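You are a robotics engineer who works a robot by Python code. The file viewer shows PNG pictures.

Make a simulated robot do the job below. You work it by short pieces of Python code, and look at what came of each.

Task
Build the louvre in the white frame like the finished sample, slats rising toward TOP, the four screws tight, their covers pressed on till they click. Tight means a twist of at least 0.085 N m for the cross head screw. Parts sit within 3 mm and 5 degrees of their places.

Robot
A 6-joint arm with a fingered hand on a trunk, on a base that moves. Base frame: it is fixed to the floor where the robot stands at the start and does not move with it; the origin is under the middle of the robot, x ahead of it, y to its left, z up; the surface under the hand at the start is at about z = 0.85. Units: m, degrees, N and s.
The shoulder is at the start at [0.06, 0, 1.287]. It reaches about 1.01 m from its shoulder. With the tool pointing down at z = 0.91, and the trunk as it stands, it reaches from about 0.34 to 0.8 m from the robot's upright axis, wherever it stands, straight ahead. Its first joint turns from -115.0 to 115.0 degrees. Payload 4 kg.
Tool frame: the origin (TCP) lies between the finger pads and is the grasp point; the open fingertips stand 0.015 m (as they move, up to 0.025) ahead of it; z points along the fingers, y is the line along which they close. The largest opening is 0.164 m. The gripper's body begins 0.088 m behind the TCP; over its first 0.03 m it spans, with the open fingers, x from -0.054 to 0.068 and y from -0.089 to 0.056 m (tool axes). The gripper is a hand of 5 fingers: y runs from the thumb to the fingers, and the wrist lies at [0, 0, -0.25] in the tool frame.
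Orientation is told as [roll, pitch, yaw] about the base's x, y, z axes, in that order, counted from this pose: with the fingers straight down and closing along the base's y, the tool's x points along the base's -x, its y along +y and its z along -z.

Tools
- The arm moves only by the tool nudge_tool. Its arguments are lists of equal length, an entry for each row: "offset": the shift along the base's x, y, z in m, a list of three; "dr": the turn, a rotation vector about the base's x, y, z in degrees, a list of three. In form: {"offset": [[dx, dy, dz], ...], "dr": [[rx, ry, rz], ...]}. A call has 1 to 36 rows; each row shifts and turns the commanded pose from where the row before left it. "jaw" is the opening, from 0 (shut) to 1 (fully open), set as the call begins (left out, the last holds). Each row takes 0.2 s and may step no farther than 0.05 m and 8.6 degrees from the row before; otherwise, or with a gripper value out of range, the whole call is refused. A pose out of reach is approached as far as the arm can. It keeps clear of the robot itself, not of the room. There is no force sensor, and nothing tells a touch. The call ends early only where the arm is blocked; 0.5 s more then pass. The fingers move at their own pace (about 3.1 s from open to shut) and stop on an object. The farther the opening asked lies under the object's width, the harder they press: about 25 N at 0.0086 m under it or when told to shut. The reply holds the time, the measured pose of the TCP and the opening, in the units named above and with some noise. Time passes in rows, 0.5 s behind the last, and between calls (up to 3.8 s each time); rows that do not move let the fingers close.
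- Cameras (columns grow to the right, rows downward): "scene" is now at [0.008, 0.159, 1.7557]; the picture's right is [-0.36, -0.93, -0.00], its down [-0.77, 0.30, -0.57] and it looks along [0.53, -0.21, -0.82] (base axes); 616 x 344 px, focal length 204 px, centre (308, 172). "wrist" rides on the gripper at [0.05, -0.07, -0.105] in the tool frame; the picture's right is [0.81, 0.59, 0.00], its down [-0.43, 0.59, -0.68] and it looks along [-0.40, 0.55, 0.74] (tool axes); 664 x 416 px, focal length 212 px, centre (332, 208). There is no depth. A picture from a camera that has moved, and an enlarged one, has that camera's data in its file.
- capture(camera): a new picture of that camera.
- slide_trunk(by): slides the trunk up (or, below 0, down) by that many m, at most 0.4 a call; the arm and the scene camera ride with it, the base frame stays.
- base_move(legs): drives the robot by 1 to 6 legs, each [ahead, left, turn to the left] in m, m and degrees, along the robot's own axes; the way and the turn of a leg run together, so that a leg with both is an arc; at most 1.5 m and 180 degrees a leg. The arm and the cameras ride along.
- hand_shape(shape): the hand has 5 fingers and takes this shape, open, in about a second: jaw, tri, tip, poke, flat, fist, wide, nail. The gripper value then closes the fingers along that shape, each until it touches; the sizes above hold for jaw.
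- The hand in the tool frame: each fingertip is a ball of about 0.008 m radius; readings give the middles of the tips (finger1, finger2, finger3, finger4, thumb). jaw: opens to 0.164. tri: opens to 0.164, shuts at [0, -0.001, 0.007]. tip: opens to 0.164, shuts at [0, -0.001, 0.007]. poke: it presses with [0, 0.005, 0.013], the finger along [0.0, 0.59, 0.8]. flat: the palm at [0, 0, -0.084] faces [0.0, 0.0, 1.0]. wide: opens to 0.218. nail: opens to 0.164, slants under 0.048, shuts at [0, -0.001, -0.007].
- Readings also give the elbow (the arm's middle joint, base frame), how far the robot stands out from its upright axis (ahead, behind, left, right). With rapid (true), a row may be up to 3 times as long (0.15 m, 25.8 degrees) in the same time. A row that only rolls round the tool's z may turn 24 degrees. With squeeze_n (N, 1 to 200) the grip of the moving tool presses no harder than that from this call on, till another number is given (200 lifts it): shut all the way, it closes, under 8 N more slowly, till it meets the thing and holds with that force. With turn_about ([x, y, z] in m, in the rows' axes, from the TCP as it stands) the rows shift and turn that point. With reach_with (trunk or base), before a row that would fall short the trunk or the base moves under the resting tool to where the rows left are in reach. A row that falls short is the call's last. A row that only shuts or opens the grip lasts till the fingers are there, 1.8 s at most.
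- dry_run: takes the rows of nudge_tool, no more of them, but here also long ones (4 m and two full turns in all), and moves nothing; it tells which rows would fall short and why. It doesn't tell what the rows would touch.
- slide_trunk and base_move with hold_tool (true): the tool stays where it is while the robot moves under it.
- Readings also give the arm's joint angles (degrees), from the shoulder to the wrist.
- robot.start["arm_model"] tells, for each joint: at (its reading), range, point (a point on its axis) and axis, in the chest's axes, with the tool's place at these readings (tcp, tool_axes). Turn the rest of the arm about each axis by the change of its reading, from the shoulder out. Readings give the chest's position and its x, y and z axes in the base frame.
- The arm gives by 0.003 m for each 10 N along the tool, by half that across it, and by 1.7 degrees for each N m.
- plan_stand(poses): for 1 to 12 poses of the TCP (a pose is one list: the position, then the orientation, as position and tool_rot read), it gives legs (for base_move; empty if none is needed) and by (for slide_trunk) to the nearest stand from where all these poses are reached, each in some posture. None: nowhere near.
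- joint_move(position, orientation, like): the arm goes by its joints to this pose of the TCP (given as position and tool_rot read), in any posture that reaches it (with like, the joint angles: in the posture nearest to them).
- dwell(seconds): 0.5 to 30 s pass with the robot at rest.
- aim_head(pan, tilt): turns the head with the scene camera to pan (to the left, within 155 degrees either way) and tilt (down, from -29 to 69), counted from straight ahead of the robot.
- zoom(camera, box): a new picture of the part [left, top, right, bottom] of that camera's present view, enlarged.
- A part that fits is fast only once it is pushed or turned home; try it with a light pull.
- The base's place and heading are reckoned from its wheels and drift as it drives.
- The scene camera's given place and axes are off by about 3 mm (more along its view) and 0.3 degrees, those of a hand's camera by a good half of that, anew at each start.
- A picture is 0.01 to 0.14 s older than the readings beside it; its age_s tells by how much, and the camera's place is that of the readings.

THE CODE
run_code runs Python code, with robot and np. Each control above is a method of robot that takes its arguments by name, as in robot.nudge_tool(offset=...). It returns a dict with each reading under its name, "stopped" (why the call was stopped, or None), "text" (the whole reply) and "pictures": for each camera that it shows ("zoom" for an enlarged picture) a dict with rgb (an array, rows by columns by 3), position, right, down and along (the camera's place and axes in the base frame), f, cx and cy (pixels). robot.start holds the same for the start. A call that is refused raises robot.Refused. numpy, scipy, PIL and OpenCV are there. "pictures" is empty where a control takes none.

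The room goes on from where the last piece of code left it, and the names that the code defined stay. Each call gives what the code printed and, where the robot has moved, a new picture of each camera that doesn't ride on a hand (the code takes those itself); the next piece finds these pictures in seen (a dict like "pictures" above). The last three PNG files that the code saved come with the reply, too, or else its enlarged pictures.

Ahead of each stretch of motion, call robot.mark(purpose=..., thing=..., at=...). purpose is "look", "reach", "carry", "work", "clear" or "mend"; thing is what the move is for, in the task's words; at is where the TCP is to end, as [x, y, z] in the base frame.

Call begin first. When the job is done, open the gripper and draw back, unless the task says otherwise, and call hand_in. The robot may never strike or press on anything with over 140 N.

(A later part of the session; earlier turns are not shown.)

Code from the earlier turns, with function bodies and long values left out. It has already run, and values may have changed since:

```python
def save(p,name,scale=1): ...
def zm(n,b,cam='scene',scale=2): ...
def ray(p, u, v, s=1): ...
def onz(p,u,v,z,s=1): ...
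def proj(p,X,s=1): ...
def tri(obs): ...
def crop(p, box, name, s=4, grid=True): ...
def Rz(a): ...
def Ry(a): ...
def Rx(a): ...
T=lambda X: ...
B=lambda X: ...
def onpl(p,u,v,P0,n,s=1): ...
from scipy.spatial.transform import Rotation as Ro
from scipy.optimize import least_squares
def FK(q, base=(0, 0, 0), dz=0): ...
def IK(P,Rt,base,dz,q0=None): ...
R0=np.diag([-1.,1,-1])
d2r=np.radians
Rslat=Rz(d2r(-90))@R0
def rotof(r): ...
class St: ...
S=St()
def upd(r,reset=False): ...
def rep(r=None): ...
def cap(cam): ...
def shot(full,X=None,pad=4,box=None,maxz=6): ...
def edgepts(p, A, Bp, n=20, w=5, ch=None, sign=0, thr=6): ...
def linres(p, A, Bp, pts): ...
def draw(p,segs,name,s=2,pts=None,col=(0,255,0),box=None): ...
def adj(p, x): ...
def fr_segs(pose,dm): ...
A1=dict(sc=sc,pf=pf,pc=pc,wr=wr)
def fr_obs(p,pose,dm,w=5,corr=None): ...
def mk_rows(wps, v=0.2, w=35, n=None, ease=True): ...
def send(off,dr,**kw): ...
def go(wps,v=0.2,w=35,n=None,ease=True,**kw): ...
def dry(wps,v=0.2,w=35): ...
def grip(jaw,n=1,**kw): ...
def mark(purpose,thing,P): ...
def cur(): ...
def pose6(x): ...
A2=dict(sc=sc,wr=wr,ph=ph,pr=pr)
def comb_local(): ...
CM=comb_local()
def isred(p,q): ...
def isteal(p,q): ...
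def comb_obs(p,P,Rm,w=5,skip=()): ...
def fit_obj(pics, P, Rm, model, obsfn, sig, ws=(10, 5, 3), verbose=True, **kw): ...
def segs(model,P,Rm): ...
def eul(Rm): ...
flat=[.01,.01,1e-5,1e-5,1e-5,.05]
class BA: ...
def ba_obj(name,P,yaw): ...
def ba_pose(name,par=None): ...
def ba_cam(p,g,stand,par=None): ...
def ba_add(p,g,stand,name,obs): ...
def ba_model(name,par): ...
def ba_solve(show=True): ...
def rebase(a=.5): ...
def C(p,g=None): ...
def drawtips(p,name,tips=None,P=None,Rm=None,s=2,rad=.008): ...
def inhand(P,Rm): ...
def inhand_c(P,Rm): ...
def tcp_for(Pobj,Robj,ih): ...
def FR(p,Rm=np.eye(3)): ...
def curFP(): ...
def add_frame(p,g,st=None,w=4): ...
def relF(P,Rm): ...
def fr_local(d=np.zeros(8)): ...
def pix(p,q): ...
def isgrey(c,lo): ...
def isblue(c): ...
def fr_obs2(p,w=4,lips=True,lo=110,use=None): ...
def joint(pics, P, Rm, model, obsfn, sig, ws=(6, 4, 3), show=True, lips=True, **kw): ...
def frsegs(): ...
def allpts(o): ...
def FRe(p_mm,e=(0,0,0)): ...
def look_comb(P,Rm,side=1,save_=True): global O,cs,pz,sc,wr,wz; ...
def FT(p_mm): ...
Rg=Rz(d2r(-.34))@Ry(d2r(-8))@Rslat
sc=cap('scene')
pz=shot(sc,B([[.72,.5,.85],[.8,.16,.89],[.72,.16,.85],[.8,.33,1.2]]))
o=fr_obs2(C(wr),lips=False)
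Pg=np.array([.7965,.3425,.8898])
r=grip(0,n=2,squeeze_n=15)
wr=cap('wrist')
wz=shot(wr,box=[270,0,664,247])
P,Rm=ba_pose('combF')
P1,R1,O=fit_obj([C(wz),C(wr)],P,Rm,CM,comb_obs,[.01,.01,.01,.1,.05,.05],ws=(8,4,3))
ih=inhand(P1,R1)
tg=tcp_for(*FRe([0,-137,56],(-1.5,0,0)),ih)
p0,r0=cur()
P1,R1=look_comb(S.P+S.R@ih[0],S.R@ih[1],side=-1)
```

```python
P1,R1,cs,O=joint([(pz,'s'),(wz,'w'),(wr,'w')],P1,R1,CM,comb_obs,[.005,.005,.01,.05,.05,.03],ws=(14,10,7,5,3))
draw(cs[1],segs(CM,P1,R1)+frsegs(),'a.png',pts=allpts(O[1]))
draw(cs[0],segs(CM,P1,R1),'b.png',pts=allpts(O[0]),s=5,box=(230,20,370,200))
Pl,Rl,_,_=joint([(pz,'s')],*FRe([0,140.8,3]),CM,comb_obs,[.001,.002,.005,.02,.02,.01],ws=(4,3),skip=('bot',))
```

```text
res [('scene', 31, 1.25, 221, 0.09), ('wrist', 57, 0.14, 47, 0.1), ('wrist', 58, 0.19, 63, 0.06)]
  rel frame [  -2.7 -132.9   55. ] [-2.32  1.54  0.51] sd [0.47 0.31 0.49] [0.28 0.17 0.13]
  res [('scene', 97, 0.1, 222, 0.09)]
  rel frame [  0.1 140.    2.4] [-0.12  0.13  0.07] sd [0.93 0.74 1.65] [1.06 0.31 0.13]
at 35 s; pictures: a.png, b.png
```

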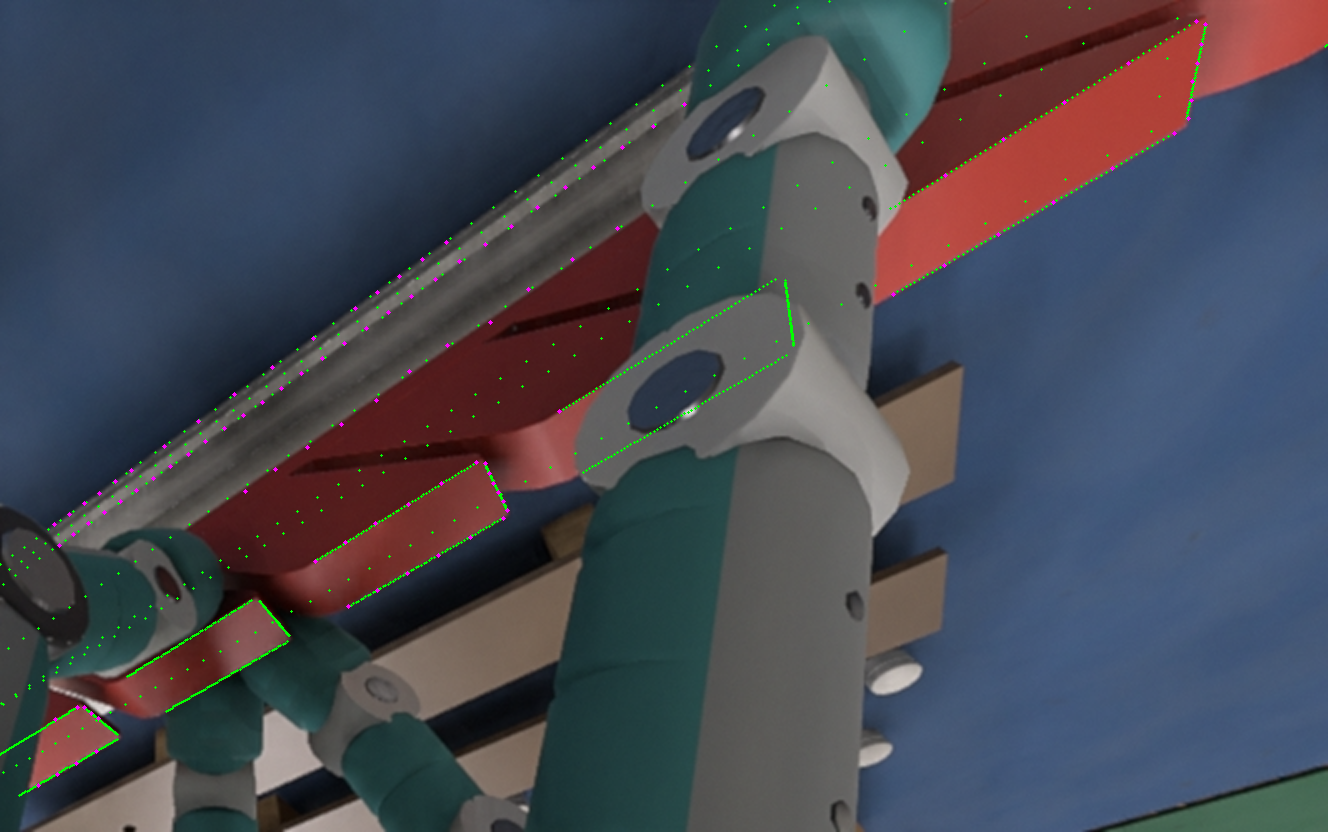

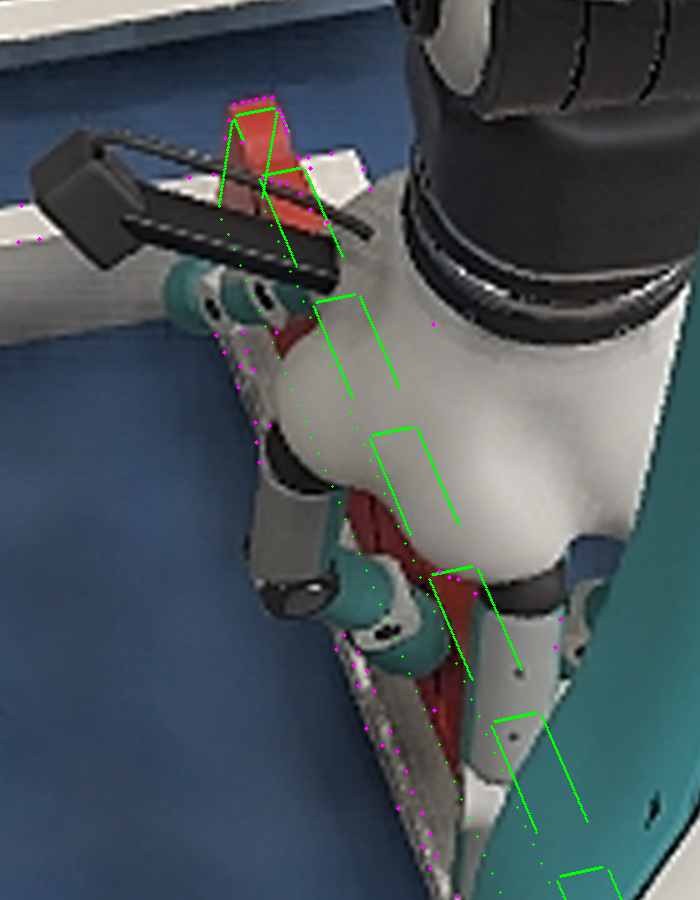

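```python
BA.free={}
_bp=ba_pose
def ba_pose(name,par=None):
    if name in BA.free:
        par=par or BA.par;P,Rm=BA.free[name];x=par[name];return P+Rm@x[:3],Rm@Ro.from_rotvec(x[3:]).as_matrix()
    return _bp(name,par)
def ba_free(name,P,Rm,model): BA.free[name]=(P,Rm);BA.par[name]=np.zeros(6);BA.sig[name]=np.array([.01]*3+[.05]*3);BA.models[name]=model
WSIG=.0015
def joint(pics,P,Rm,model,obsfn,sig,ws=(6,4,3),show=True,lips=True,extra=(),**kw):
    # pics: [(picture, group)], frame fixed; each camera may shift a little. extra: fixed things [(model,obsfn,P,R,kw)]
    gs=sorted({g for p,g in pics});cams={g:p['cam'] for p,g in pics}
    sg=np.concatenate([np.array(sig,float)]+[np.array([WSIG]*3+[.002]*3) if cams[g]=='wrist' else np.array([.0004]*3+[.0006]*3) for g in gs])
    PF,RF=ba_pose('frame');MF=fr_local(BA.par['fdim']);base=[ba_cam(p,None,S.stand) for p,g in pics]
    def un(x):
        y=x*sg;return P+Rm@y[:3],Rm@Ro.from_rotvec(y[3:6]).as_matrix(),[adj(b,y[6+6*gs.index(g):12+6*gs.index(g)]) for b,(p,g) in zip(base,pics)]
    x=np.zeros(len(sg))
    for w in ws:
        P_,R_,cs=un(x);O=[(obsfn(c,P_,R_,w=w,**kw),fr_obs2(c,w=min(w,6),lips=lips)) for c in cs]
        E=[[(Pe+Re@me[j][1],Pe+Re@me[j][2],q) for me,fe,Pe,Re,ke in extra for j,q in fe(c,Pe,Re,w=min(w,5),**ke)] for c in cs]
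        def parts(x):
            P_,R_,cs=un(x)
            return [(np.concatenate([np.zeros(1)]+[linres(c,P_+R_@model[j][1],P_+R_@model[j][2],q) for j,q in o]),np.concatenate([np.zeros(1)]+[linres(c,PF+RF@MF[j][1],PF+RF@MF[j][2],q) for j,q in of]+[linres(c,*e) for e in ee])) for c,(o,of),ee in zip(cs,O,E)]
        def res(x):
            r=np.concatenate([np.r_[a,b] for a,b in parts(x)])/(.6 if w<6 else 1.5); return np.r_[np.sign(r)*np.sqrt(np.log1p(r*r))*.6,x]
        o=least_squares(res,x,max_nfev=30);x=o.x
    P_,R_,cs=un(x);sd=np.sqrt(np.diag(np.linalg.inv(o.jac.T@o.jac)))*sg
    if show:
        print('  res',[(c['cam'],len(a),round(float(np.median(abs(a))),2),len(b),round(float(np.median(abs(b))),2)) for c,(a,b) in zip(cs,parts(x))],'cam shifts',{g:((x*sg)[6+6*i:9+6*i]*1000).round(1) for i,g in enumerate(gs)})
        print('  rel frame',*relF(P_,R_),'sd',(sd[:3]*1000).round(2),np.degrees(sd[3:6]).round(2))
    return P_,R_,cs,O
S.stand=None
P1,R1,cs,O=joint([(pz,'s'),(wz,'w'),(wr,'w')],P1+B([.002,0,0]),R1,CM,comb_obs,[.005,.005,.01,.05,.05,.03],ws=(7,5,3))
ba_free('h5',P1,R1,CM)
for p,g,(o,of) in zip((pz,wz,wr),('S5','W5','W5'),O): ba_add(p,g,None,'h5',o);ba_add(p,g,None,'frame',of)
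pz3=[o[0] for o in BA.obs if o[1]=='S3'][0];wr3=[o[0] for o in BA.obs if o[1]=='W3'][0]
P3,R3,cs3,O3=joint([(pz3,'s'),(wr3,'w')],*FRe([-1.7,135.7,57.7],(.41,1.02,-.83)),CM,comb_obs,[.005,.005,.01,.05,.05,.03],ws=(5,3))
ba_free('h3',P3,R3,CM);ba_add(pz3,'S3',None,'h3',O3[0][0]);ba_add(wr3,'W3',None,'h3',O3[1][0])
ba_solve(2);print(relF(*ba_pose('h5')))
```

```text
res [('scene', 32, 1.5, 221, 0.09), ('wrist', 57, 0.15, 48, 0.09), ('wrist', 58, 0.19, 63, 0.04)] cam shifts {'s': array([ 0.,  0., -0.]), 'w': array([ 0.8, -0.7, -0.3])}
  rel frame [  -2.2 -132.9   55.2] [-2.33  1.58  0.51] sd [0.64 0.34 0.59] [0.28 0.17 0.13]
  res [('scene', 68, 0.15, 100, 0.1), ('wrist', 63, 0.18, 88, 0.19)] cam shifts {'s': array([ 0.1,  0. , -0. ]), 'w': array([-0. , -0.7, -1. ])}
  rel frame [ -2.  135.3  58.2] [ 0.18  0.94 -0.94] sd [0.49 0.39 0.64] [0.39 0.28 0.18]
med res [('S0', 'frame', 281, 0.09), ('S1', 'frame', 284, 0.09), ('W1', 'frame', 263, 0.19), ('W0', 'frame', 222, 0.23), ('S1', 'combN', 201, 0.06), ('S1', 'combF', 201, 0.11), ('S0', 'combN', 201, 0.08), ('S0', 'combF', 201, 0.11), ('W2', 'combN', 109, 0.11), ('W2', 'combF', 120, 0.23), ('W2', 'frame', 110, 0.26), ('S3', 'frame', 92, 0.1), ('W3', 'frame', 56, 0.28), ('S0', 'frame', 34, 0.07), ('S0', 'frame', 47, 0.09), ('S1', 'frame', 162, 0.07), ('W1', 'frame', 99, 0.11), ('W0', 'frame', 97, 0.09), ('W4', 'combF', 91, 0.18), ('W4', 'frame', 133, 0.25), ('S5', 'h5', 31, 1.45), ('S5', 'frame', 220, 0.08), ('W5', 'h5', 56, 0.15), ('W5', 'frame', 47, 0.1), ('W5', 'h5', 57, 0.19), ('W5', 'frame', 62, 0.07), ('S3', 'h3', 67, 0.21), ('W3', 'h3', 62, 0.19)]
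scene [-1.72  0.36  1.35  0.93 -0.66  5.92] +- [1.07 1.19 1.19 1.07 1.01 0.97]
wrist [-2.02  0.97  1.23  0.49  1.67 -0.83] +- [0.41 0.91 0.96 0.99 1.05 1.02]
zt [-0.01] +- [1.27]
fdim [-0.09  0.15  0.7   0.73  0.19  0.31  0.46  0.03] +- [0.14 0.14 0.15 0.15 0.19 0.13 0.22 0.12]
frame [ 2.1   2.77 -6.48] +- [0.38 0.31 1.1 ]
combN [ 3.4   1.64 -6.95] +- [0.45 0.38 1.3 ]
combF [ 2.95  2.57 -6.79] +- [0.47 0.4  1.31]
S0 [-0.08 -0.05  0.04  0.17 -0.17 -0.01] +- [0.29 0.28 0.28 0.4  0.42 0.47]
st0 [0.31 0.67 0.26] +- [0.51 0.58 0.79]
S1 [ 0.    0.03 -0.01 -0.05  0.05  0.14] +- [0.27 0.27 0.26 0.34 0.35 0.44]
W1 [ 0.05  0.39  0.83 -0.78 -0.09 -0.21] +- [0.44 0.4  0.39 1.02 1.1  1.  ]
W0 [ 0.11 -0.23 -0.05  0.52  0.75 -0.35] +- [0.46 0.45 0.47 1.03 1.23 1.16]
W2 [-0.34  0.03 -0.35  0.76  0.51 -0.57] +- [0.37 0.34 0.34 1.16 1.08 0.98]
S3 [ 0.02 -0.   -0.01 -0.01  0.06 -0.01] +- [0.27 0.27 0.29 0.36 0.38 0.49]
W3 [-0.1  -0.37 -0.31  0.65 -0.17 -0.66] +- [0.41 0.38 0.44 1.48 1.46 1.43]
W4 [-0.04  0.58 -0.06 -1.28 -0.47  0.98] +- [0.37 0.35 0.36 1.33 1.19 1.  ]
h5 [-0.42  0.14  0.08  0.07 -0.3  -0.39] +- [0.49 0.42 1.36 5.78 3.36 2.9 ]
S5 [ 0.01  0.03 -0.   -0.09  0.04  0.05] +- [0.27 0.27 0.28 0.35 0.36 0.48]
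W5 [ 0.09 -0.29  0.02  0.47  0.67  0.22] +- [0.46 0.4  0.45 1.52 1.49 1.27]
h3 [ 0.06  0.4  -0.18  1.05 -0.54 -0.79] +- [0.51 0.54 1.39 8.19 5.79 3.86]
frame [ 0.6293 -0.0351  0.85  ] [ 0.    0.   -0.37]
combN [0.7338 0.3263 0.85  ] [  0.     0.   -89.82]
combF [0.796  0.3445 0.85  ] [ 0.    0.   89.66]
(array([  -2.4, -132.9,   55.2]), array([-2.32,  1.56,  0.51]))
at 35 s; pictures: none, as the robot has not moved
```

```python
pe=shot(sc,P1+R1@np.array([.14,0,.03]),pad=5)
ce=ba_cam(pe,'S5',None);P1,R1=ba_pose('h5')
o=comb_obs(ce,P1,R1,w=5)
for j,q in o: print(CM[j][0],CM[j][1],linres(ce,P1+R1@CM[j][1],P1+R1@CM[j][2],q).round(1))
draw(ce,segs(CM,P1,R1)+frsegs(),'a.png',s=6,box=(230,120,400,270));crop(pe,(230,120,400,270),'b.png',6)
print(pe['f'],S.r['fingertips']);drawtips(ce,'c.png')
```

```text
top-1 [-0.0192 -0.006   0.039 ] [-3.1]
lip [ 0.0106 -0.005   0.039 ] [-4.4 -3.3 -1.3  0.5  3.1]
top-1 [ 0.1061 -0.006   0.039 ] [-0.7 -4.1 -4.1 -1.7]
lip [ 0.1359 -0.005   0.039 ] [ 2.4 -4.8 -3.3 -1.9 -1.1]
top-1 [ 0.1479 -0.006   0.039 ] [-0.4 -0.3 -0.3 -0.2 -0.2 -0.2]
top1 [0.1479 0.006  0.039 ] [-0.4 -0.3 -0.2]
end [ 0.1565 -0.005   0.039 ] [2.9 3.  3.  3.  3.  3. ]
v1 [0.1565 0.006  0.002 ] [-0.3]
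bot1 [-0.1535  0.006   0.    ] [-1.6]
1221.4 [[0.0997, -0.0329, 0.0003], [0.0085, 0.0097, 0.006], [-0.0075, 0.0092, 0.0058], [-0.0888, -0.029, 0.0042], [0.0001, -0.012, 0.0056]]
at 35 s; pictures: a.png, b.png, c.png
```

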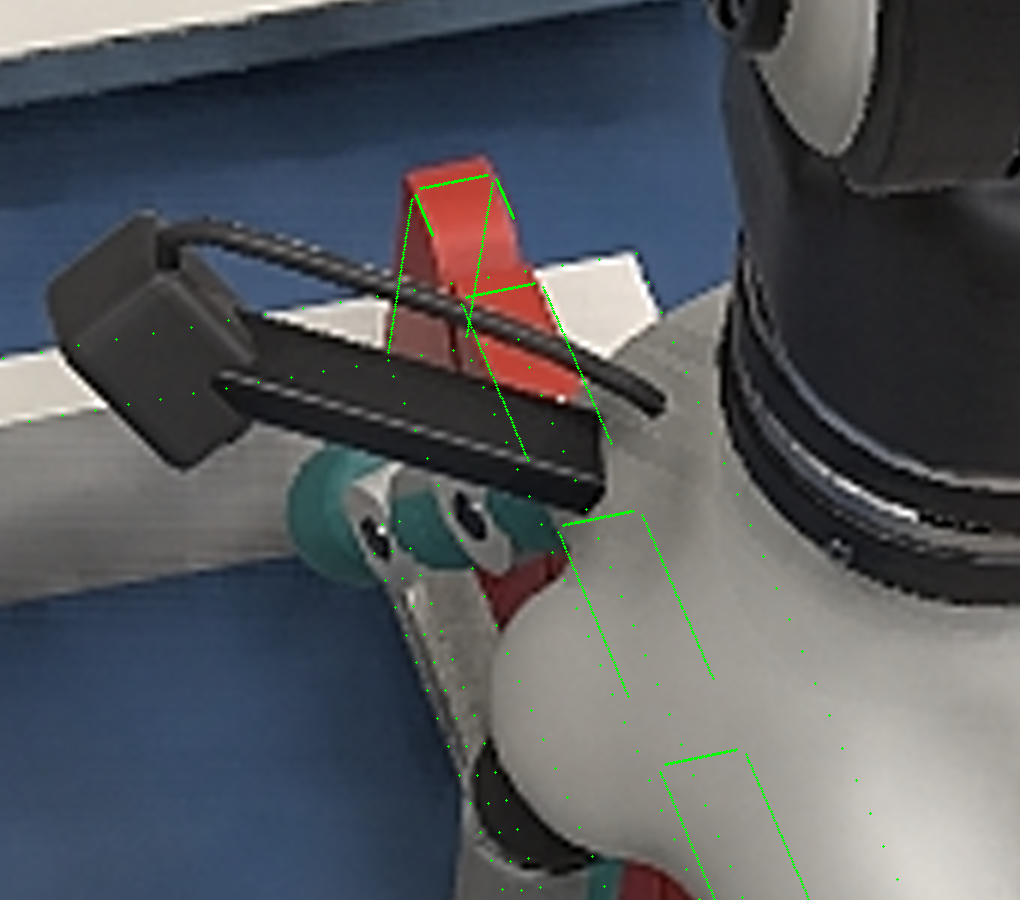

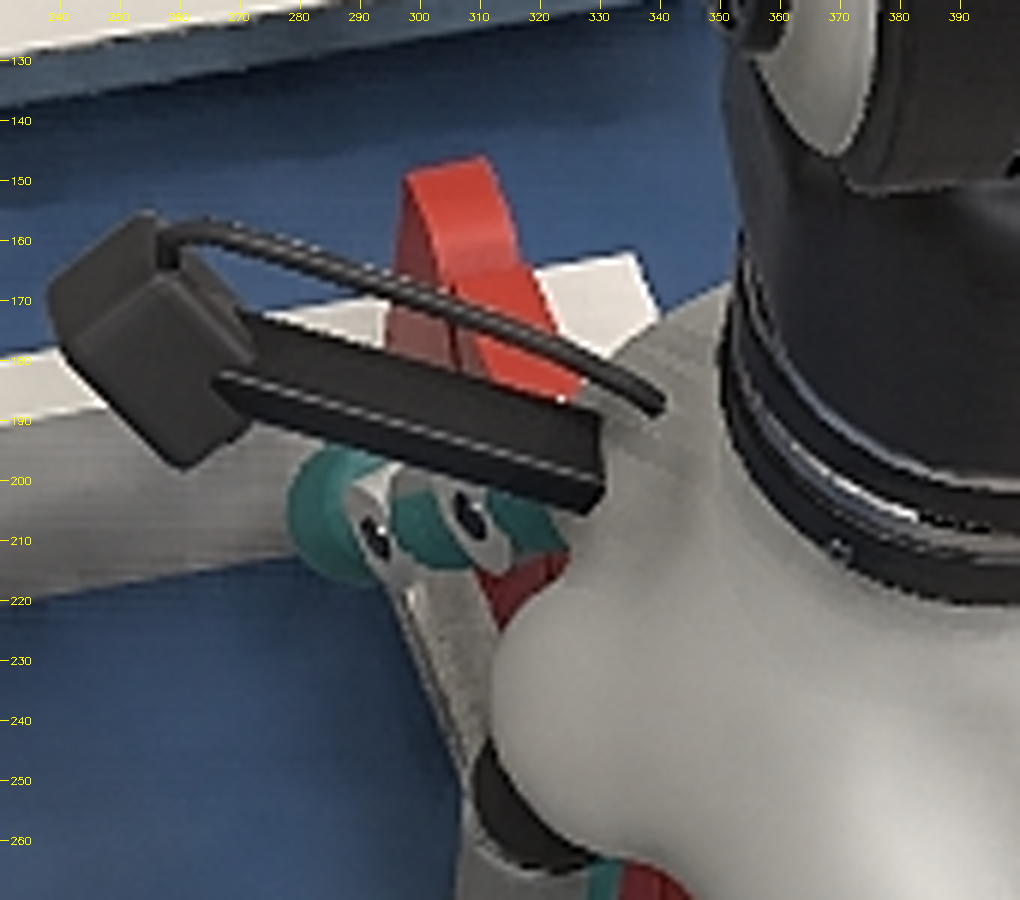

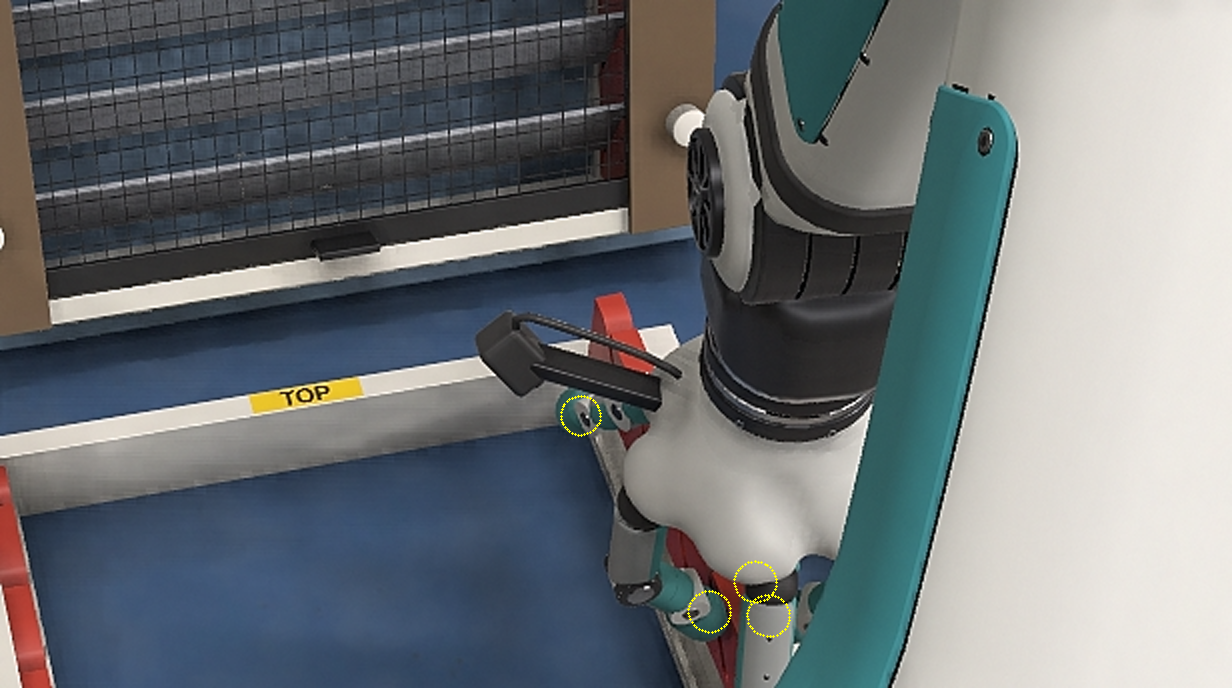

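```python
_comb_obs=comb_obs
def clean(p,model,P,Rm,obs,tol=.7):
    out=[]
    for j,q in obs:
        if len(q)<3: continue
        if len(q)<=8:
            r_=linres(p,P+Rm@model[j][1],P+Rm@model[j][2],q);ok=abs(r_-np.median(r_))<tol*max(1,p['f']/np.linalg.norm(p['position']-P)/2000)
            if ok.sum()<3 or ok.mean()<.7: continue
            q=q[ok]
        out.append((j,q))
    return out
def comb_obs(p,P,Rm,w=5,skip=()): return clean(p,CM,P,Rm,_comb_obs(p,P,Rm,w,skip))
BA.obs=[o for o in BA.obs if o[3]!='h5']
WSIG=.002
P1,R1,cs,O=joint([(pz,'s'),(pe,'s'),(wz,'w'),(wr,'w')],P1+B([.003,0,0]),R1,CM,comb_obs,[.005,.005,.01,.05,.05,.03],ws=(5,3))
ba_free('h5',P1,R1,CM)
for p,g,(o,of) in zip((pz,pe,wz,wr),('S5','S5','W5','W5'),O): ba_add(p,g,None,'h5',o)
ba_solve(2);print(relF(*ba_pose('h5')))
```

```text
res [('scene', 16, 0.08, 222, 0.08), ('scene', 20, 0.09, 90, 0.06), ('wrist', 35, 0.11, 46, 0.12), ('wrist', 41, 0.12, 62, 0.04)] cam shifts {'s': array([ 0.,  0., -0.]), 'w': array([-0.1, -0.4,  0.7])}
  rel frame [   0.9 -132.4   55.5] [-2.47  1.86  0.29] sd [0.51 0.81 1.34] [0.34 0.58 0.41]
med res [('S0', 'frame', 281, 0.09), ('S1', 'frame', 284, 0.09), ('W1', 'frame', 263, 0.19), ('W0', 'frame', 222, 0.22), ('S1', 'combN', 201, 0.06), ('S1', 'combF', 201, 0.11), ('S0', 'combN', 201, 0.09), ('S0', 'combF', 201, 0.11), ('W2', 'combN', 109, 0.11), ('W2', 'combF', 120, 0.23), ('W2', 'frame', 110, 0.25), ('S3', 'frame', 92, 0.1), ('W3', 'frame', 56, 0.26), ('S0', 'frame', 34, 0.07), ('S0', 'frame', 47, 0.09), ('S1', 'frame', 162, 0.07), ('W1', 'frame', 99, 0.11), ('W0', 'frame', 97, 0.09), ('W4', 'combF', 91, 0.18), ('W4', 'frame', 133, 0.24), ('S5', 'frame', 220, 0.08), ('W5', 'frame', 47, 0.11), ('W5', 'frame', 62, 0.08), ('S3', 'h3', 67, 0.21), ('W3', 'h3', 62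, 0.19), ('S5', 'h5', 15, 0.06), ('S5', 'h5', 19, 0.14), ('W5', 'h5', 34, 0.11), ('W5', 'h5', 40, 0.13)]
scene [-1.73  0.33  1.44  1.   -0.68  5.76] +- [1.07 1.19 1.19 1.07 1.01 0.97]
wrist [-2.07  0.97  1.35  0.37  1.66 -0.92] +- [0.4  0.91 0.96 0.98 1.05 1.02]
zt [-0.01] +- [1.27]
fdim [-0.09  0.15  0.7   0.72  0.2   0.31  0.47  0.03] +- [0.14 0.14 0.15 0.15 0.19 0.13 0.22 0.12]
frame [ 2.24  2.73 -6.36] +- [0.37 0.31 1.09]
combN [ 3.48  1.61 -6.76] +- [0.45 0.38 1.29]
combF [ 3.03  2.54 -6.6 ] +- [0.47 0.4  1.3 ]
S0 [-0.08 -0.04  0.04  0.15 -0.18 -0.01] +- [0.29 0.28 0.28 0.39 0.42 0.47]
st0 [0.35 0.62 0.24] +- [0.51 0.58 0.79]
S1 [ 0.01  0.03 -0.   -0.04  0.06  0.15] +- [0.27 0.27 0.26 0.34 0.35 0.44]
W1 [ 0.03  0.39  0.78 -0.77 -0.16 -0.23] +- [0.44 0.4  0.39 1.02 1.09 1.  ]
W0 [ 0.1  -0.23 -0.05  0.53  0.71 -0.33] +- [0.46 0.45 0.47 1.03 1.23 1.16]
W2 [-0.28  0.06 -0.42  0.78  0.64 -0.59] +- [0.36 0.34 0.34 1.16 1.08 0.98]
S3 [ 0.02 -0.   -0.01 -0.01  0.05 -0.01] +- [0.27 0.27 0.29 0.36 0.38 0.49]
W3 [-0.14 -0.35 -0.34  0.63 -0.24 -0.72] +- [0.41 0.38 0.44 1.48 1.46 1.43]
W4 [ 0.02  0.6  -0.11 -1.26 -0.33  0.97] +- [0.37 0.35 0.36 1.33 1.19 1.  ]
h5 [ 0.12  0.22  0.44 -0.29  2.11 -1.51] +- [ 0.64  0.93  1.95  7.14 11.07  8.01]
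S5 [ 0.01  0.02 -0.02 -0.07  0.05  0.02] +- [0.27 0.27 0.28 0.35 0.36 0.48]
W5 [ 0.03 -0.36  0.21  0.35  0.59  0.24] +- [0.46 0.4  0.43 1.51 1.5  1.27]
h3 [ 0.21  0.4  -0.23  1.25 -0.63 -0.68] +- [0.51 0.54 1.39 8.19 5.8  3.86]
frame [ 0.6295 -0.0351  0.85  ] [ 0.    0.   -0.36]
combN [0.7339 0.3263 0.85  ] [  0.     0.   -89.81]
combF [0.7961 0.3445 0.85  ] [ 0.    0.   89.67]
(array([   0.9, -132.2,   55.9]), array([-2.49,  1.98,  0.19]))
at 35 s; pictures: none, as the robot has not moved
```

```python
a=ba_cam(A1['str'],'W1',None);b=ba_cam(A2['pr'],'S5',None);c=ba_cam(wz,None,None)
for qa,qb,qc in [((222,815),(229,246),(961,367)),((147,733),(274,237),(955,483))]:
    X,e=tri([ray(a,*qa,2),ray(b,*qb,2)]);print(T(X),e,proj(c,X,2),qc,T(onz(c,*qc,X[2],2)))
draw(cs[2],segs(CM,P1,R1)+frsegs(),'a.png');save(wr,'b.png',2)
print(S.r['text'])
```

```text
[ 0.7914 -0.261   0.873 ] [np.float64(4.433446643159274e-05), np.float64(4.4334466431449677e-05)] [977.3693 361.7772] (961, 367) [ 0.7881 -0.26    0.873 ]
[ 0.7919 -0.2991  0.874 ] [np.float64(0.00010864057937375255), np.float64(0.00010864057937381375)] [971.7543 475.6165] (955, 483) [ 0.7881 -0.299   0.874 ]
clock: 34.9
position: [0.5901, -0.2669, 0.9462]
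tool_rot: [5.2, 0.1, 170.7]
gripper_width: 0.0111
shape: tri
fingertips: [[0.0997, -0.0329, 0.0003], [0.0085, 0.0097, 0.006], [-0.0075, 0.0092, 0.0058], [-0.0888, -0.029, 0.0042], [0.0001, -0.012, 0.0056]]
joint angles: [32.3, 33.2, 0.0, 126.4, -14.8, 18.8, 81.1]
elbow: [0.4405, -0.1464, 1.5624]
joints allow a turn about the tool's z of: [90.0, -250.0]
trunk travel left (down, up): [-0.815, 0.175]
robot x, y, heading: [0.1869, -0.0275, 0.4]
stands out: [0.515, 0.336, 0.308, 0.308]
chest position: [0.1929, -0.0299, 1.2877]
chest axes: [[1.0, 0.0009, -0.0012], [-0.0009, 1.0, 0.0001], [0.0012, -0.0001, 1.0]]
head pan, tilt: [-21.2, 55.2]
at 35 s; pictures: a.png, b.png
```

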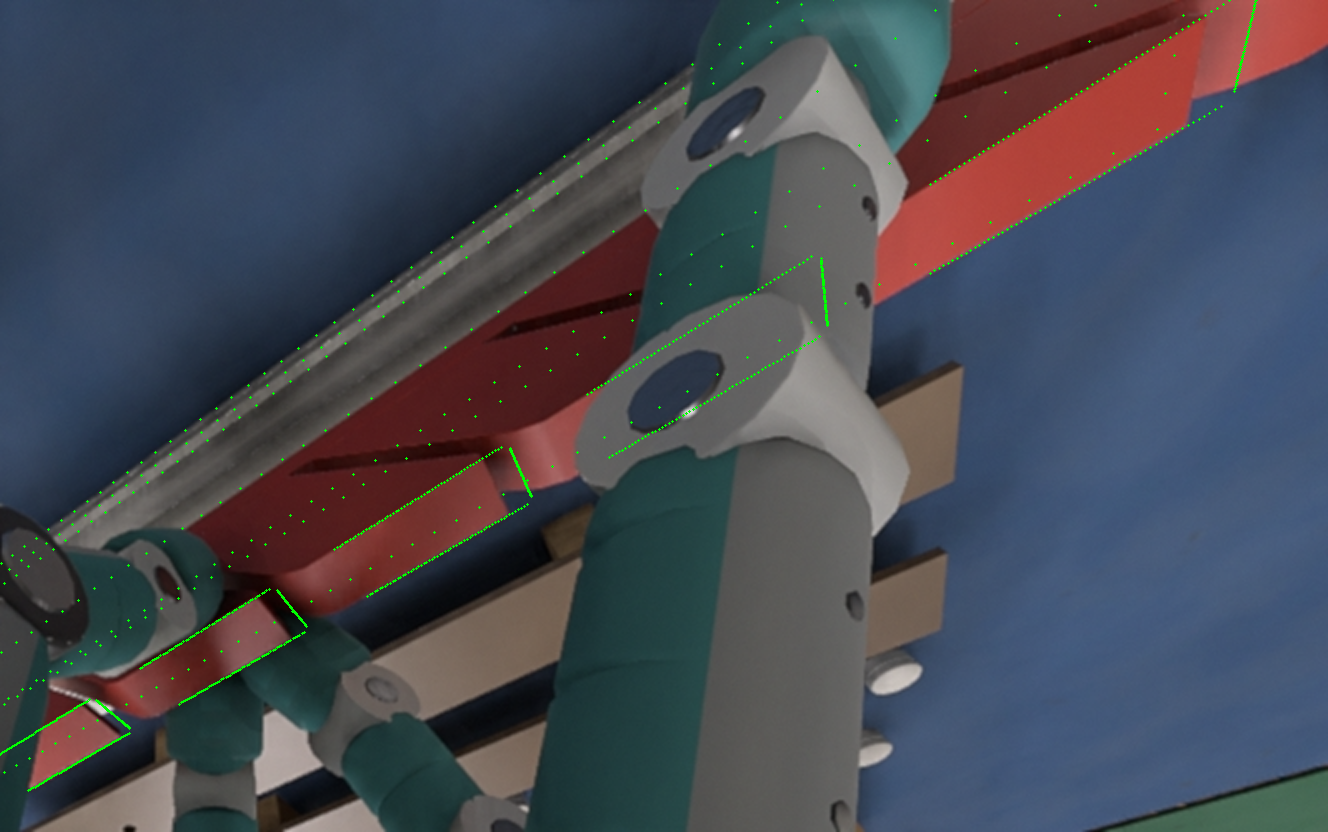

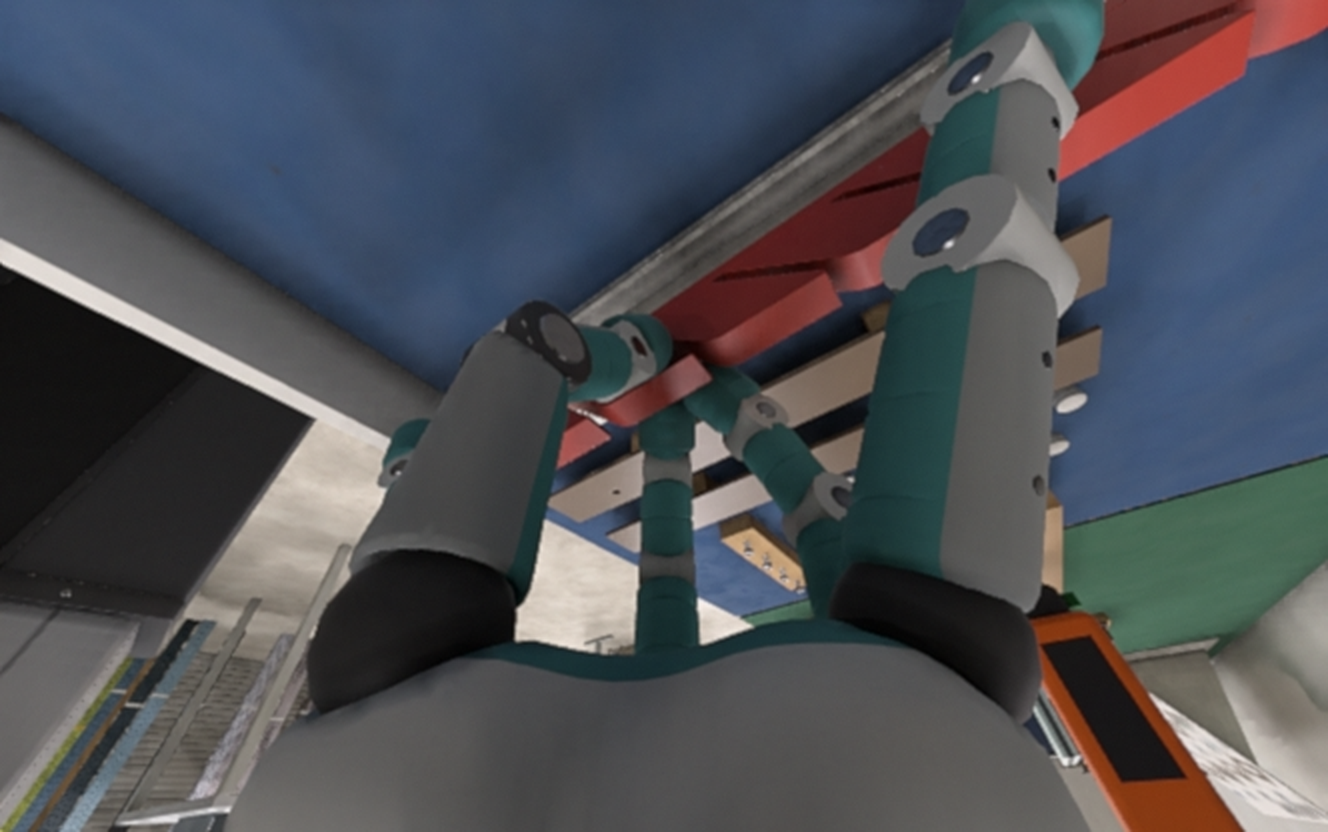

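```python
def shifted(p,d): q=dict(p);q['position']=p['position']+d;return q
BA.obs=[o for o in BA.obs if not(o[1]=='W5')]
wl=shot(wr,box=[0,40,260,260])
Ph,Rh=FRe([-2.7+3.4,-132.9,55.0],(-2.32,1.54,.51))
ba_free('h5',Ph,Rh,CM)
for p in (wz,wr,wl):
    c=shifted(C(p),B([.0034,0,0]));o=fr_obs2(c,w=5,lo=90);print([(j,len(q)) for j,q in o])
    if o: ba_add(p,'W5',None,'frame',o)
    if p is not wl: ba_add(p,'W5',None,'h5',comb_obs(c,Ph,Rh,w=5))
for k in BA.sig:
    if k[0]=='W': BA.sig[k]=np.array([.0008]*3+[.002]*3)
BA.par['W5'][:3]=np.array([wz['right'],wz['down'],wz['along']])@B([.0034,0,0])
ba_solve(2);print(relF(*ba_pose('h5')))
```

```text
[(8, 29), (10, 14)]
[(3, 21), (8, 29), (10, 14)]
[(3, 22), (8, 12), (10, 9)]
med res [('S0', 'frame', 281, 0.09), ('S1', 'frame', 284, 0.09), ('W1', 'frame', 263, 0.19), ('W0', 'frame', 222, 0.2), ('S1', 'combN', 201, 0.06), ('S1', 'combF', 201, 0.11), ('S0', 'combN', 201, 0.09), ('S0', 'combF', 201, 0.1), ('W2', 'combN', 109, 0.11), ('W2', 'combF', 120, 0.21), ('W2', 'frame', 110, 0.26), ('S3', 'frame', 92, 0.1), ('W3', 'frame', 56, 0.28), ('S0', 'frame', 34, 0.05), ('S0', 'frame', 47, 0.08), ('S1', 'frame', 162, 0.07), ('W1', 'frame', 99, 0.1), ('W0', 'frame', 97, 0.08), ('W4', 'combF', 91, 0.19), ('W4', 'frame', 133, 0.25), ('S5', 'frame', 220, 0.08), ('S3', 'h3', 67, 0.16), ('W3', 'h3', 62, 0.18), ('S5', 'h5', 15, 0.17), ('S5', 'h5', 19, 0.17), ('W5', 'frame', 43, 0.05), ('W5', 'h5', 48, 0.17), ('W5', 'frame', 64, 0.09), ('W5', 'h5', 49, 0.12), ('W5', 'frame', 43, 0.06)]
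scene [-1.21  0.46  1.35  0.81 -1.07  6.17] +- [1.13 1.22 1.24 1.09 1.06 1.11]
wrist [-1.76  1.01  0.77  0.61  1.55 -0.68] +- [0.5  0.95 1.   1.05 1.17 1.13]
zt [0.23] +- [1.3]
fdim [-0.16  0.07  0.62  0.63  0.17  0.25  0.46 -0.04] +- [0.14 0.14 0.15 0.16 0.19 0.13 0.22 0.13]
frame [ 1.74  2.94 -6.51] +- [0.48 0.42 1.25]
combN [ 3.09  1.67 -7.25] +- [0.59 0.48 1.46]
combF [ 2.65  2.59 -7.18] +- [0.61 0.51 1.47]
S0 [-0.04 -0.05  0.01  0.19 -0.07 -0.01] +- [0.29 0.29 0.28 0.4  0.43 0.47]
st0 [0.45 0.82 0.31] +- [0.53 0.62 0.8 ]
S1 [-0.01  0.02 -0.03 -0.03  0.02  0.17] +- [0.27 0.27 0.26 0.35 0.35 0.44]
W1 [ 0.14  0.57  1.38 -0.7   0.2  -0.31] +- [0.64 0.57 0.54 1.19 1.27 1.09]
W0 [ 0.23 -0.33  0.05  0.42  0.85 -0.48] +- [0.69 0.67 0.71 1.25 1.45 1.27]
W2 [-0.8   0.02 -0.25  0.83  0.56 -0.48] +- [0.52 0.49 0.48 1.32 1.21 1.08]
S3 [ 0.02  0.   -0.01 -0.01  0.05 -0.02] +- [0.27 0.27 0.29 0.36 0.38 0.49]
W3 [-0.01 -0.42 -0.41  0.37  0.14 -0.44] +- [0.59 0.54 0.63 1.79 1.71 1.65]
W4 [-0.45  0.65  0.02 -1.09 -0.61  1.09] +- [0.52 0.49 0.52 1.55 1.36 1.13]
h5 [-2.09  0.48  1.18 -1.28 -8.36  5.91] +- [0.54 0.5  1.37 5.77 6.04 4.31]
S5 [-0.    0.03  0.04 -0.12 -0.03  0.03] +- [0.27 0.27 0.28 0.35 0.36 0.48]
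W5 [ 0.38 -0.2  -0.67  0.78  0.41 -0.06] +- [0.69 0.57 0.61 1.64 1.74 1.35]
h3 [-0.48  0.34  0.18  0.9   0.22 -0.59] +- [0.65 0.61 1.45 8.23 5.81 3.9 ]
frame [ 0.6289 -0.035   0.8502] [ 0.    0.   -0.37]
combN [0.7335 0.3263 0.8502] [  0.     0.   -89.84]
combF [0.7957 0.3445 0.8502] [ 0.    0.   89.64]
(array([  -0.8, -132.5,   56. ]), array([-2.39,  1.08,  0.88]))
at 35 s; pictures: 120_zoom.png
```

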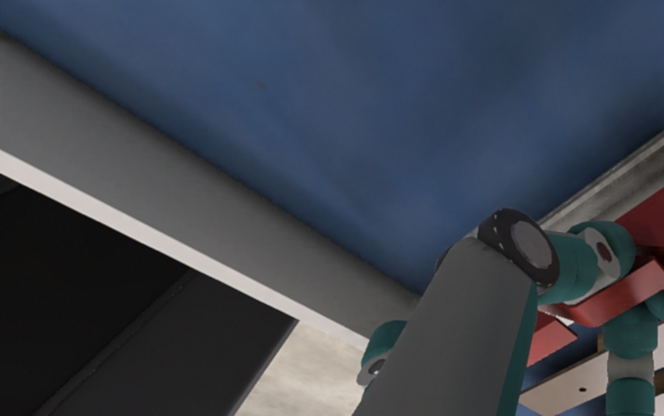

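```python
Ph,Rh=ba_pose('h5');c=ba_cam(wz,'W5',None)
for j,q in _comb_obs(c,Ph,Rh,w=12): print(CM[j][0],CM[j][1],linres(c,Ph+Rh@CM[j][1],Ph+Rh@CM[j][2],q).round(1))
draw(c,segs(CM,Ph,Rh)+frsegs(),'a.png')
c=ba_cam(wr,'W5',None);draw(c,segs(CM,Ph,Rh)+frsegs(),'b.png')
a=ba_cam(A1['str'],'W1',None);b=ba_cam(A2['pr'],'S5',None);c=ba_cam(wz,'W5',None)
for qa,qb,qc in [((222,815),(229,246),(961,367)),((147,733),(274,237),(955,483))]:
    X,e=tri([ray(a,*qa,2),ray(b,*qb,2)]);print(T(X),e,proj(c,X,2),qc,T(onz(c,*qc,X[2],2)))
```

```text
top-1 [-0.061 -0.006  0.039] [0.2 0.1 0.2 0.1]
top1 [-0.061  0.006  0.039] [-0.3 -0.2]
lip [-0.0312 -0.005   0.039 ] [0.1 0.  0.1]
top-1 [ 0.0226 -0.006   0.039 ] [-0.2 -0.1 -0.  -0.1 -0.1 -0.1]
top1 [0.0226 0.006  0.039 ] [ 0.  -0.1 -0.1 -0.2 -0.1 -0.1]
lip [ 0.0524 -0.005   0.039 ] [-0.   0.1 -0.2 -0.4 -0.1  0.1]
top1 [0.0644 0.006  0.039 ] [0.]
top-1 [ 0.1061 -0.006   0.039 ] [-0.2 -0.2 -0.3 -0.3 -0.3 -1. ]
top1 [0.1061 0.006  0.039 ] [0.2 0.2 0.2 0.3]
lip [ 0.1359 -0.005   0.039 ] [-5.5  2.5 -6.5 -6.5 -6.5]
bot1 [-0.1535  0.006   0.    ] [ 2.3  2.1  9.5  1.9  2.3 -0.3 -0.2  9.4 -0.2  0.  -0. ]
[ 0.7908 -0.2607  0.8731] [np.float64(3.194867357865349e-05), np.float64(3.194867357903377e-05)] [965.6066 366.3664] (961, 367) [ 0.7898 -0.2602  0.8731]
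[ 0.7913 -0.2988  0.874 ] [np.float64(2.1831229699019077e-05), np.float64(2.1831229698844883e-05)] [961.3858 478.8214] (955, 483) [ 0.7898 -0.2993  0.874 ]
at 35 s; pictures: a.png, b.png
```

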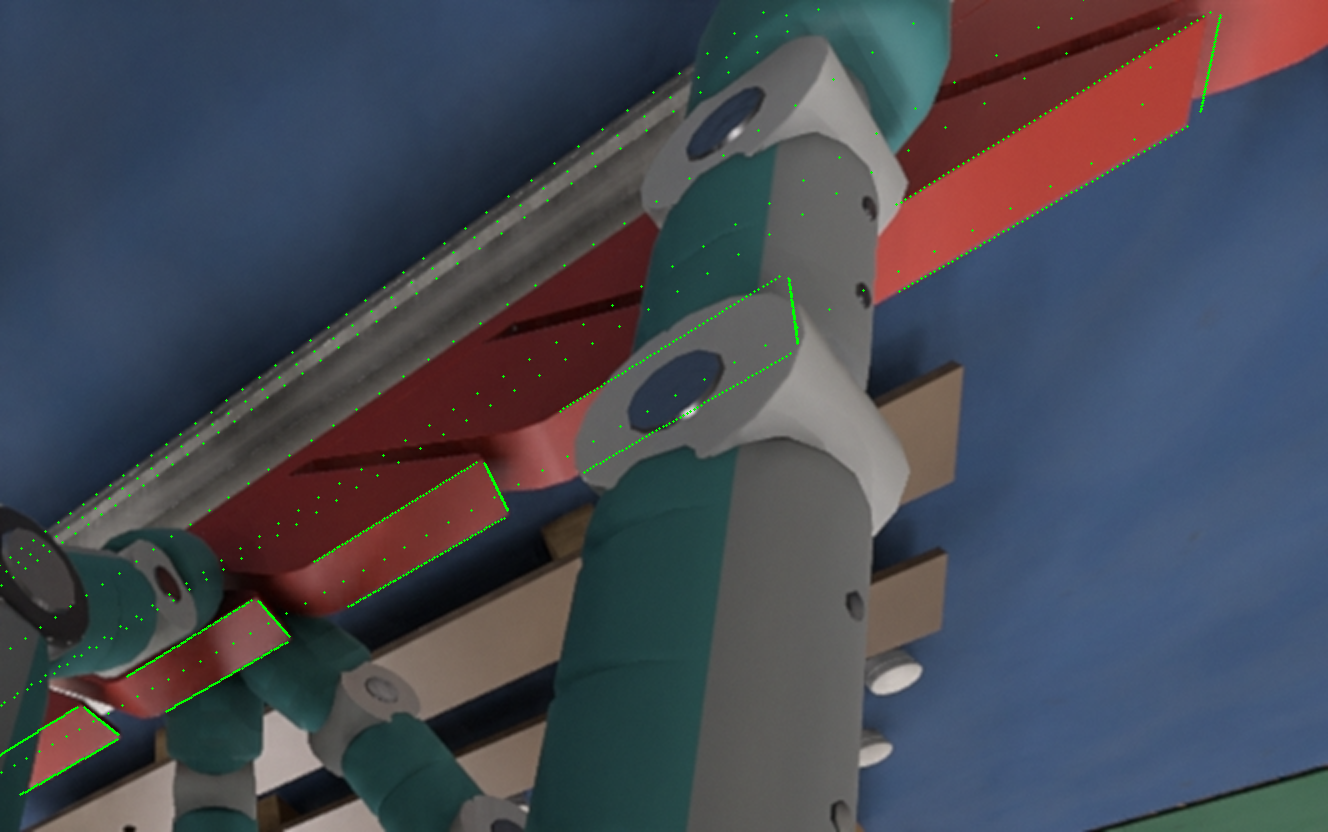

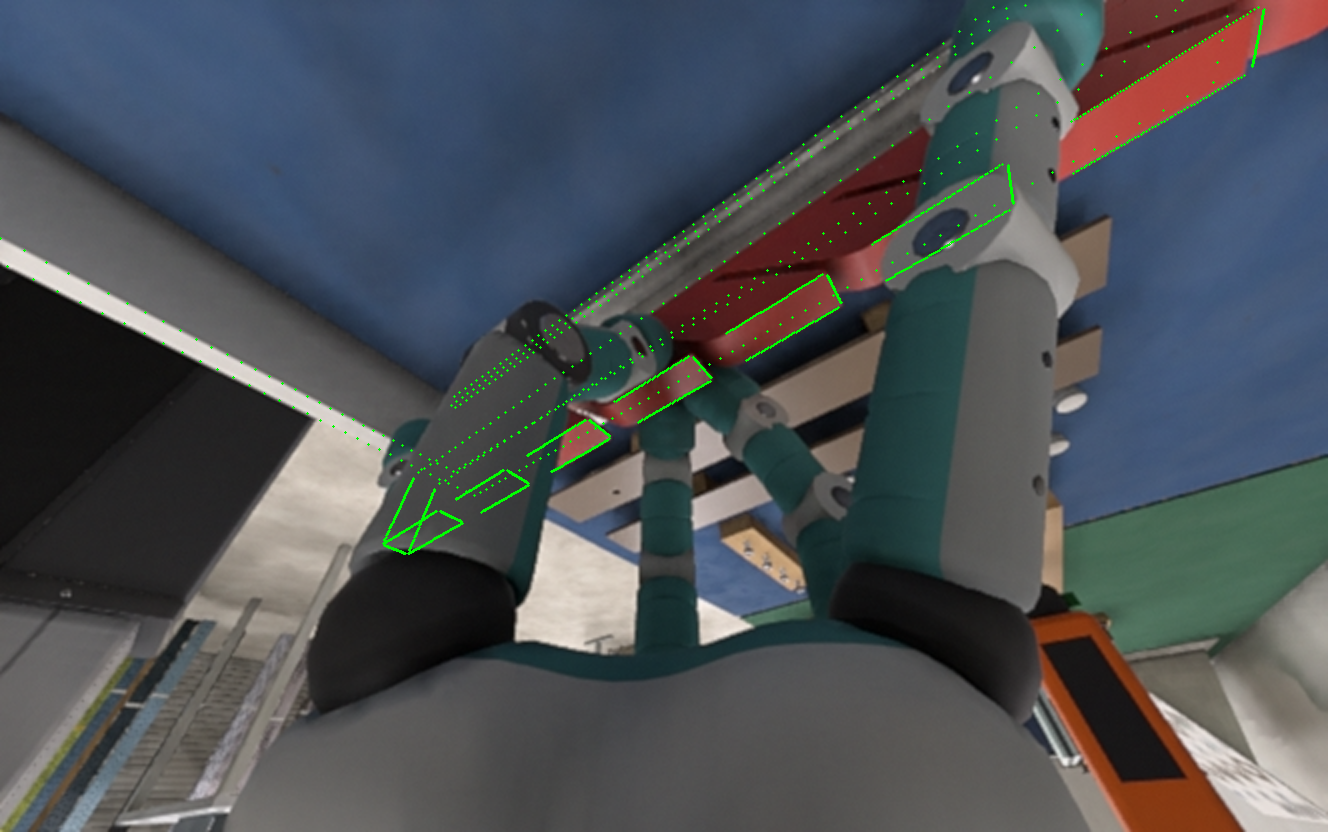

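```python
def clean(p,model,P,Rm,obs,tol=.7):
    out=[]
    for j,q in obs:
        if len(q)<3: continue
        if len(q)<=8:
            r_=linres(p,P+Rm@model[j][1],P+Rm@model[j][2],q);ok=abs(r_-np.median(r_))<tol*max(1,p['f']/np.linalg.norm(p['position']-P)/2000)
            if ok.sum()<3: continue
            q=q[ok]
        out.append((j,q))
    return out
P1,R1,cs,O=joint([(pz,'s'),(pe,'s'),(wz,'w'),(wr,'w'),(wl,'w')],Ph,Rh,CM,comb_obs,[.005,.005,.01,.05,.05,.03],ws=(12,8,5,3))
print([(CM[j][0],round(CM[j][1][0],3)) for j,q in O[2][0] if CM[j][0]=='lip'])
```

```text
res [('scene', 16, 0.05, 221, 0.08), ('scene', 19, 0.1, 90, 0.05), ('wrist', 52, 0.12, 46, 0.08), ('wrist', 54, 0.2, 63, 0.08), ('wrist', 10, 0.08, 42, 0.06)] cam shifts {'s': array([-0.,  0., -0.]), 'w': array([ 0.9, -0.4, -1.6])}
  rel frame [  -0.2 -132.3   56.3] [-2.2   1.59  0.54] sd [0.33 0.26 0.31] [0.27 0.16 0.12]
[('lip', np.float64(-0.031)), ('lip', np.float64(0.052)), ('lip', np.float64(0.136))]
at 35 s; pictures: none, as the robot has not moved
```

```python
ih=inhand_c(P1,R1)
go([tcp_for(*FRe([0,-137.5,49],(-2,0,0)),ih)],v=.05)
def look_comb(P,Rm,side=1):
    global sc,wr,pz,wz,wl,cs,O
    sc=cap('scene');wr=cap('wrist')
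    pz=shot(sc,[FR(x)[0] for x in([-.18,side*.19,0],[.18,side*.19,.1],[.18,side*.05,.05],[-.18,side*.05,0])]);wz=shot(wr,box=[270,0,664,247]);wl=shot(wr,box=[0,40,260,260])
    P1,R1,cs,O=joint([(pz,'s'),(wz,'w'),(wr,'w'),(wl,'w')],P,Rm,CM,comb_obs,[.005,.005,.005,.05,.03,.03],ws=(10,7,5,3))
    draw(cs[1],segs(CM,P1,R1)+frsegs(),'a.png',pts=allpts(O[1])); draw(cs[0],[],'b.png',pts=allpts(O[0]))
    return P1,R1
P1,R1=look_comb(S.cP+S.cR@ih[0],S.cR@ih[1],-1)
```

```text
t 35.9 stopped None | TCP(table) [ 0.6241 -0.1739  0.9385] cmd-meas mm [ 1.2 -0.6 -0.9] rot err [ 0.34 -0.15 -0.17] w 0.0115 q [ 34.  34.   0. 127. -14.  16.  80.] chest z 1.2877
  res [('scene', 13, 0.06, 214, 0.07), ('wrist', 53, 0.19, 46, 0.08), ('wrist', 54, 0.12, 78, 0.11), ('wrist', 10, 0.1, 46, 0.08)] cam shifts {'s': array([0., 0., 0.]), 'w': array([ 0.7, -1.6, -1.6])}
  rel frame [  -0.7 -139.    48.6] [-3.89  0.03 -0.13] sd [0.49 0.25 0.41] [0.25 0.16 0.12]
at 36 s; pictures: scene, a.png, b.png
```

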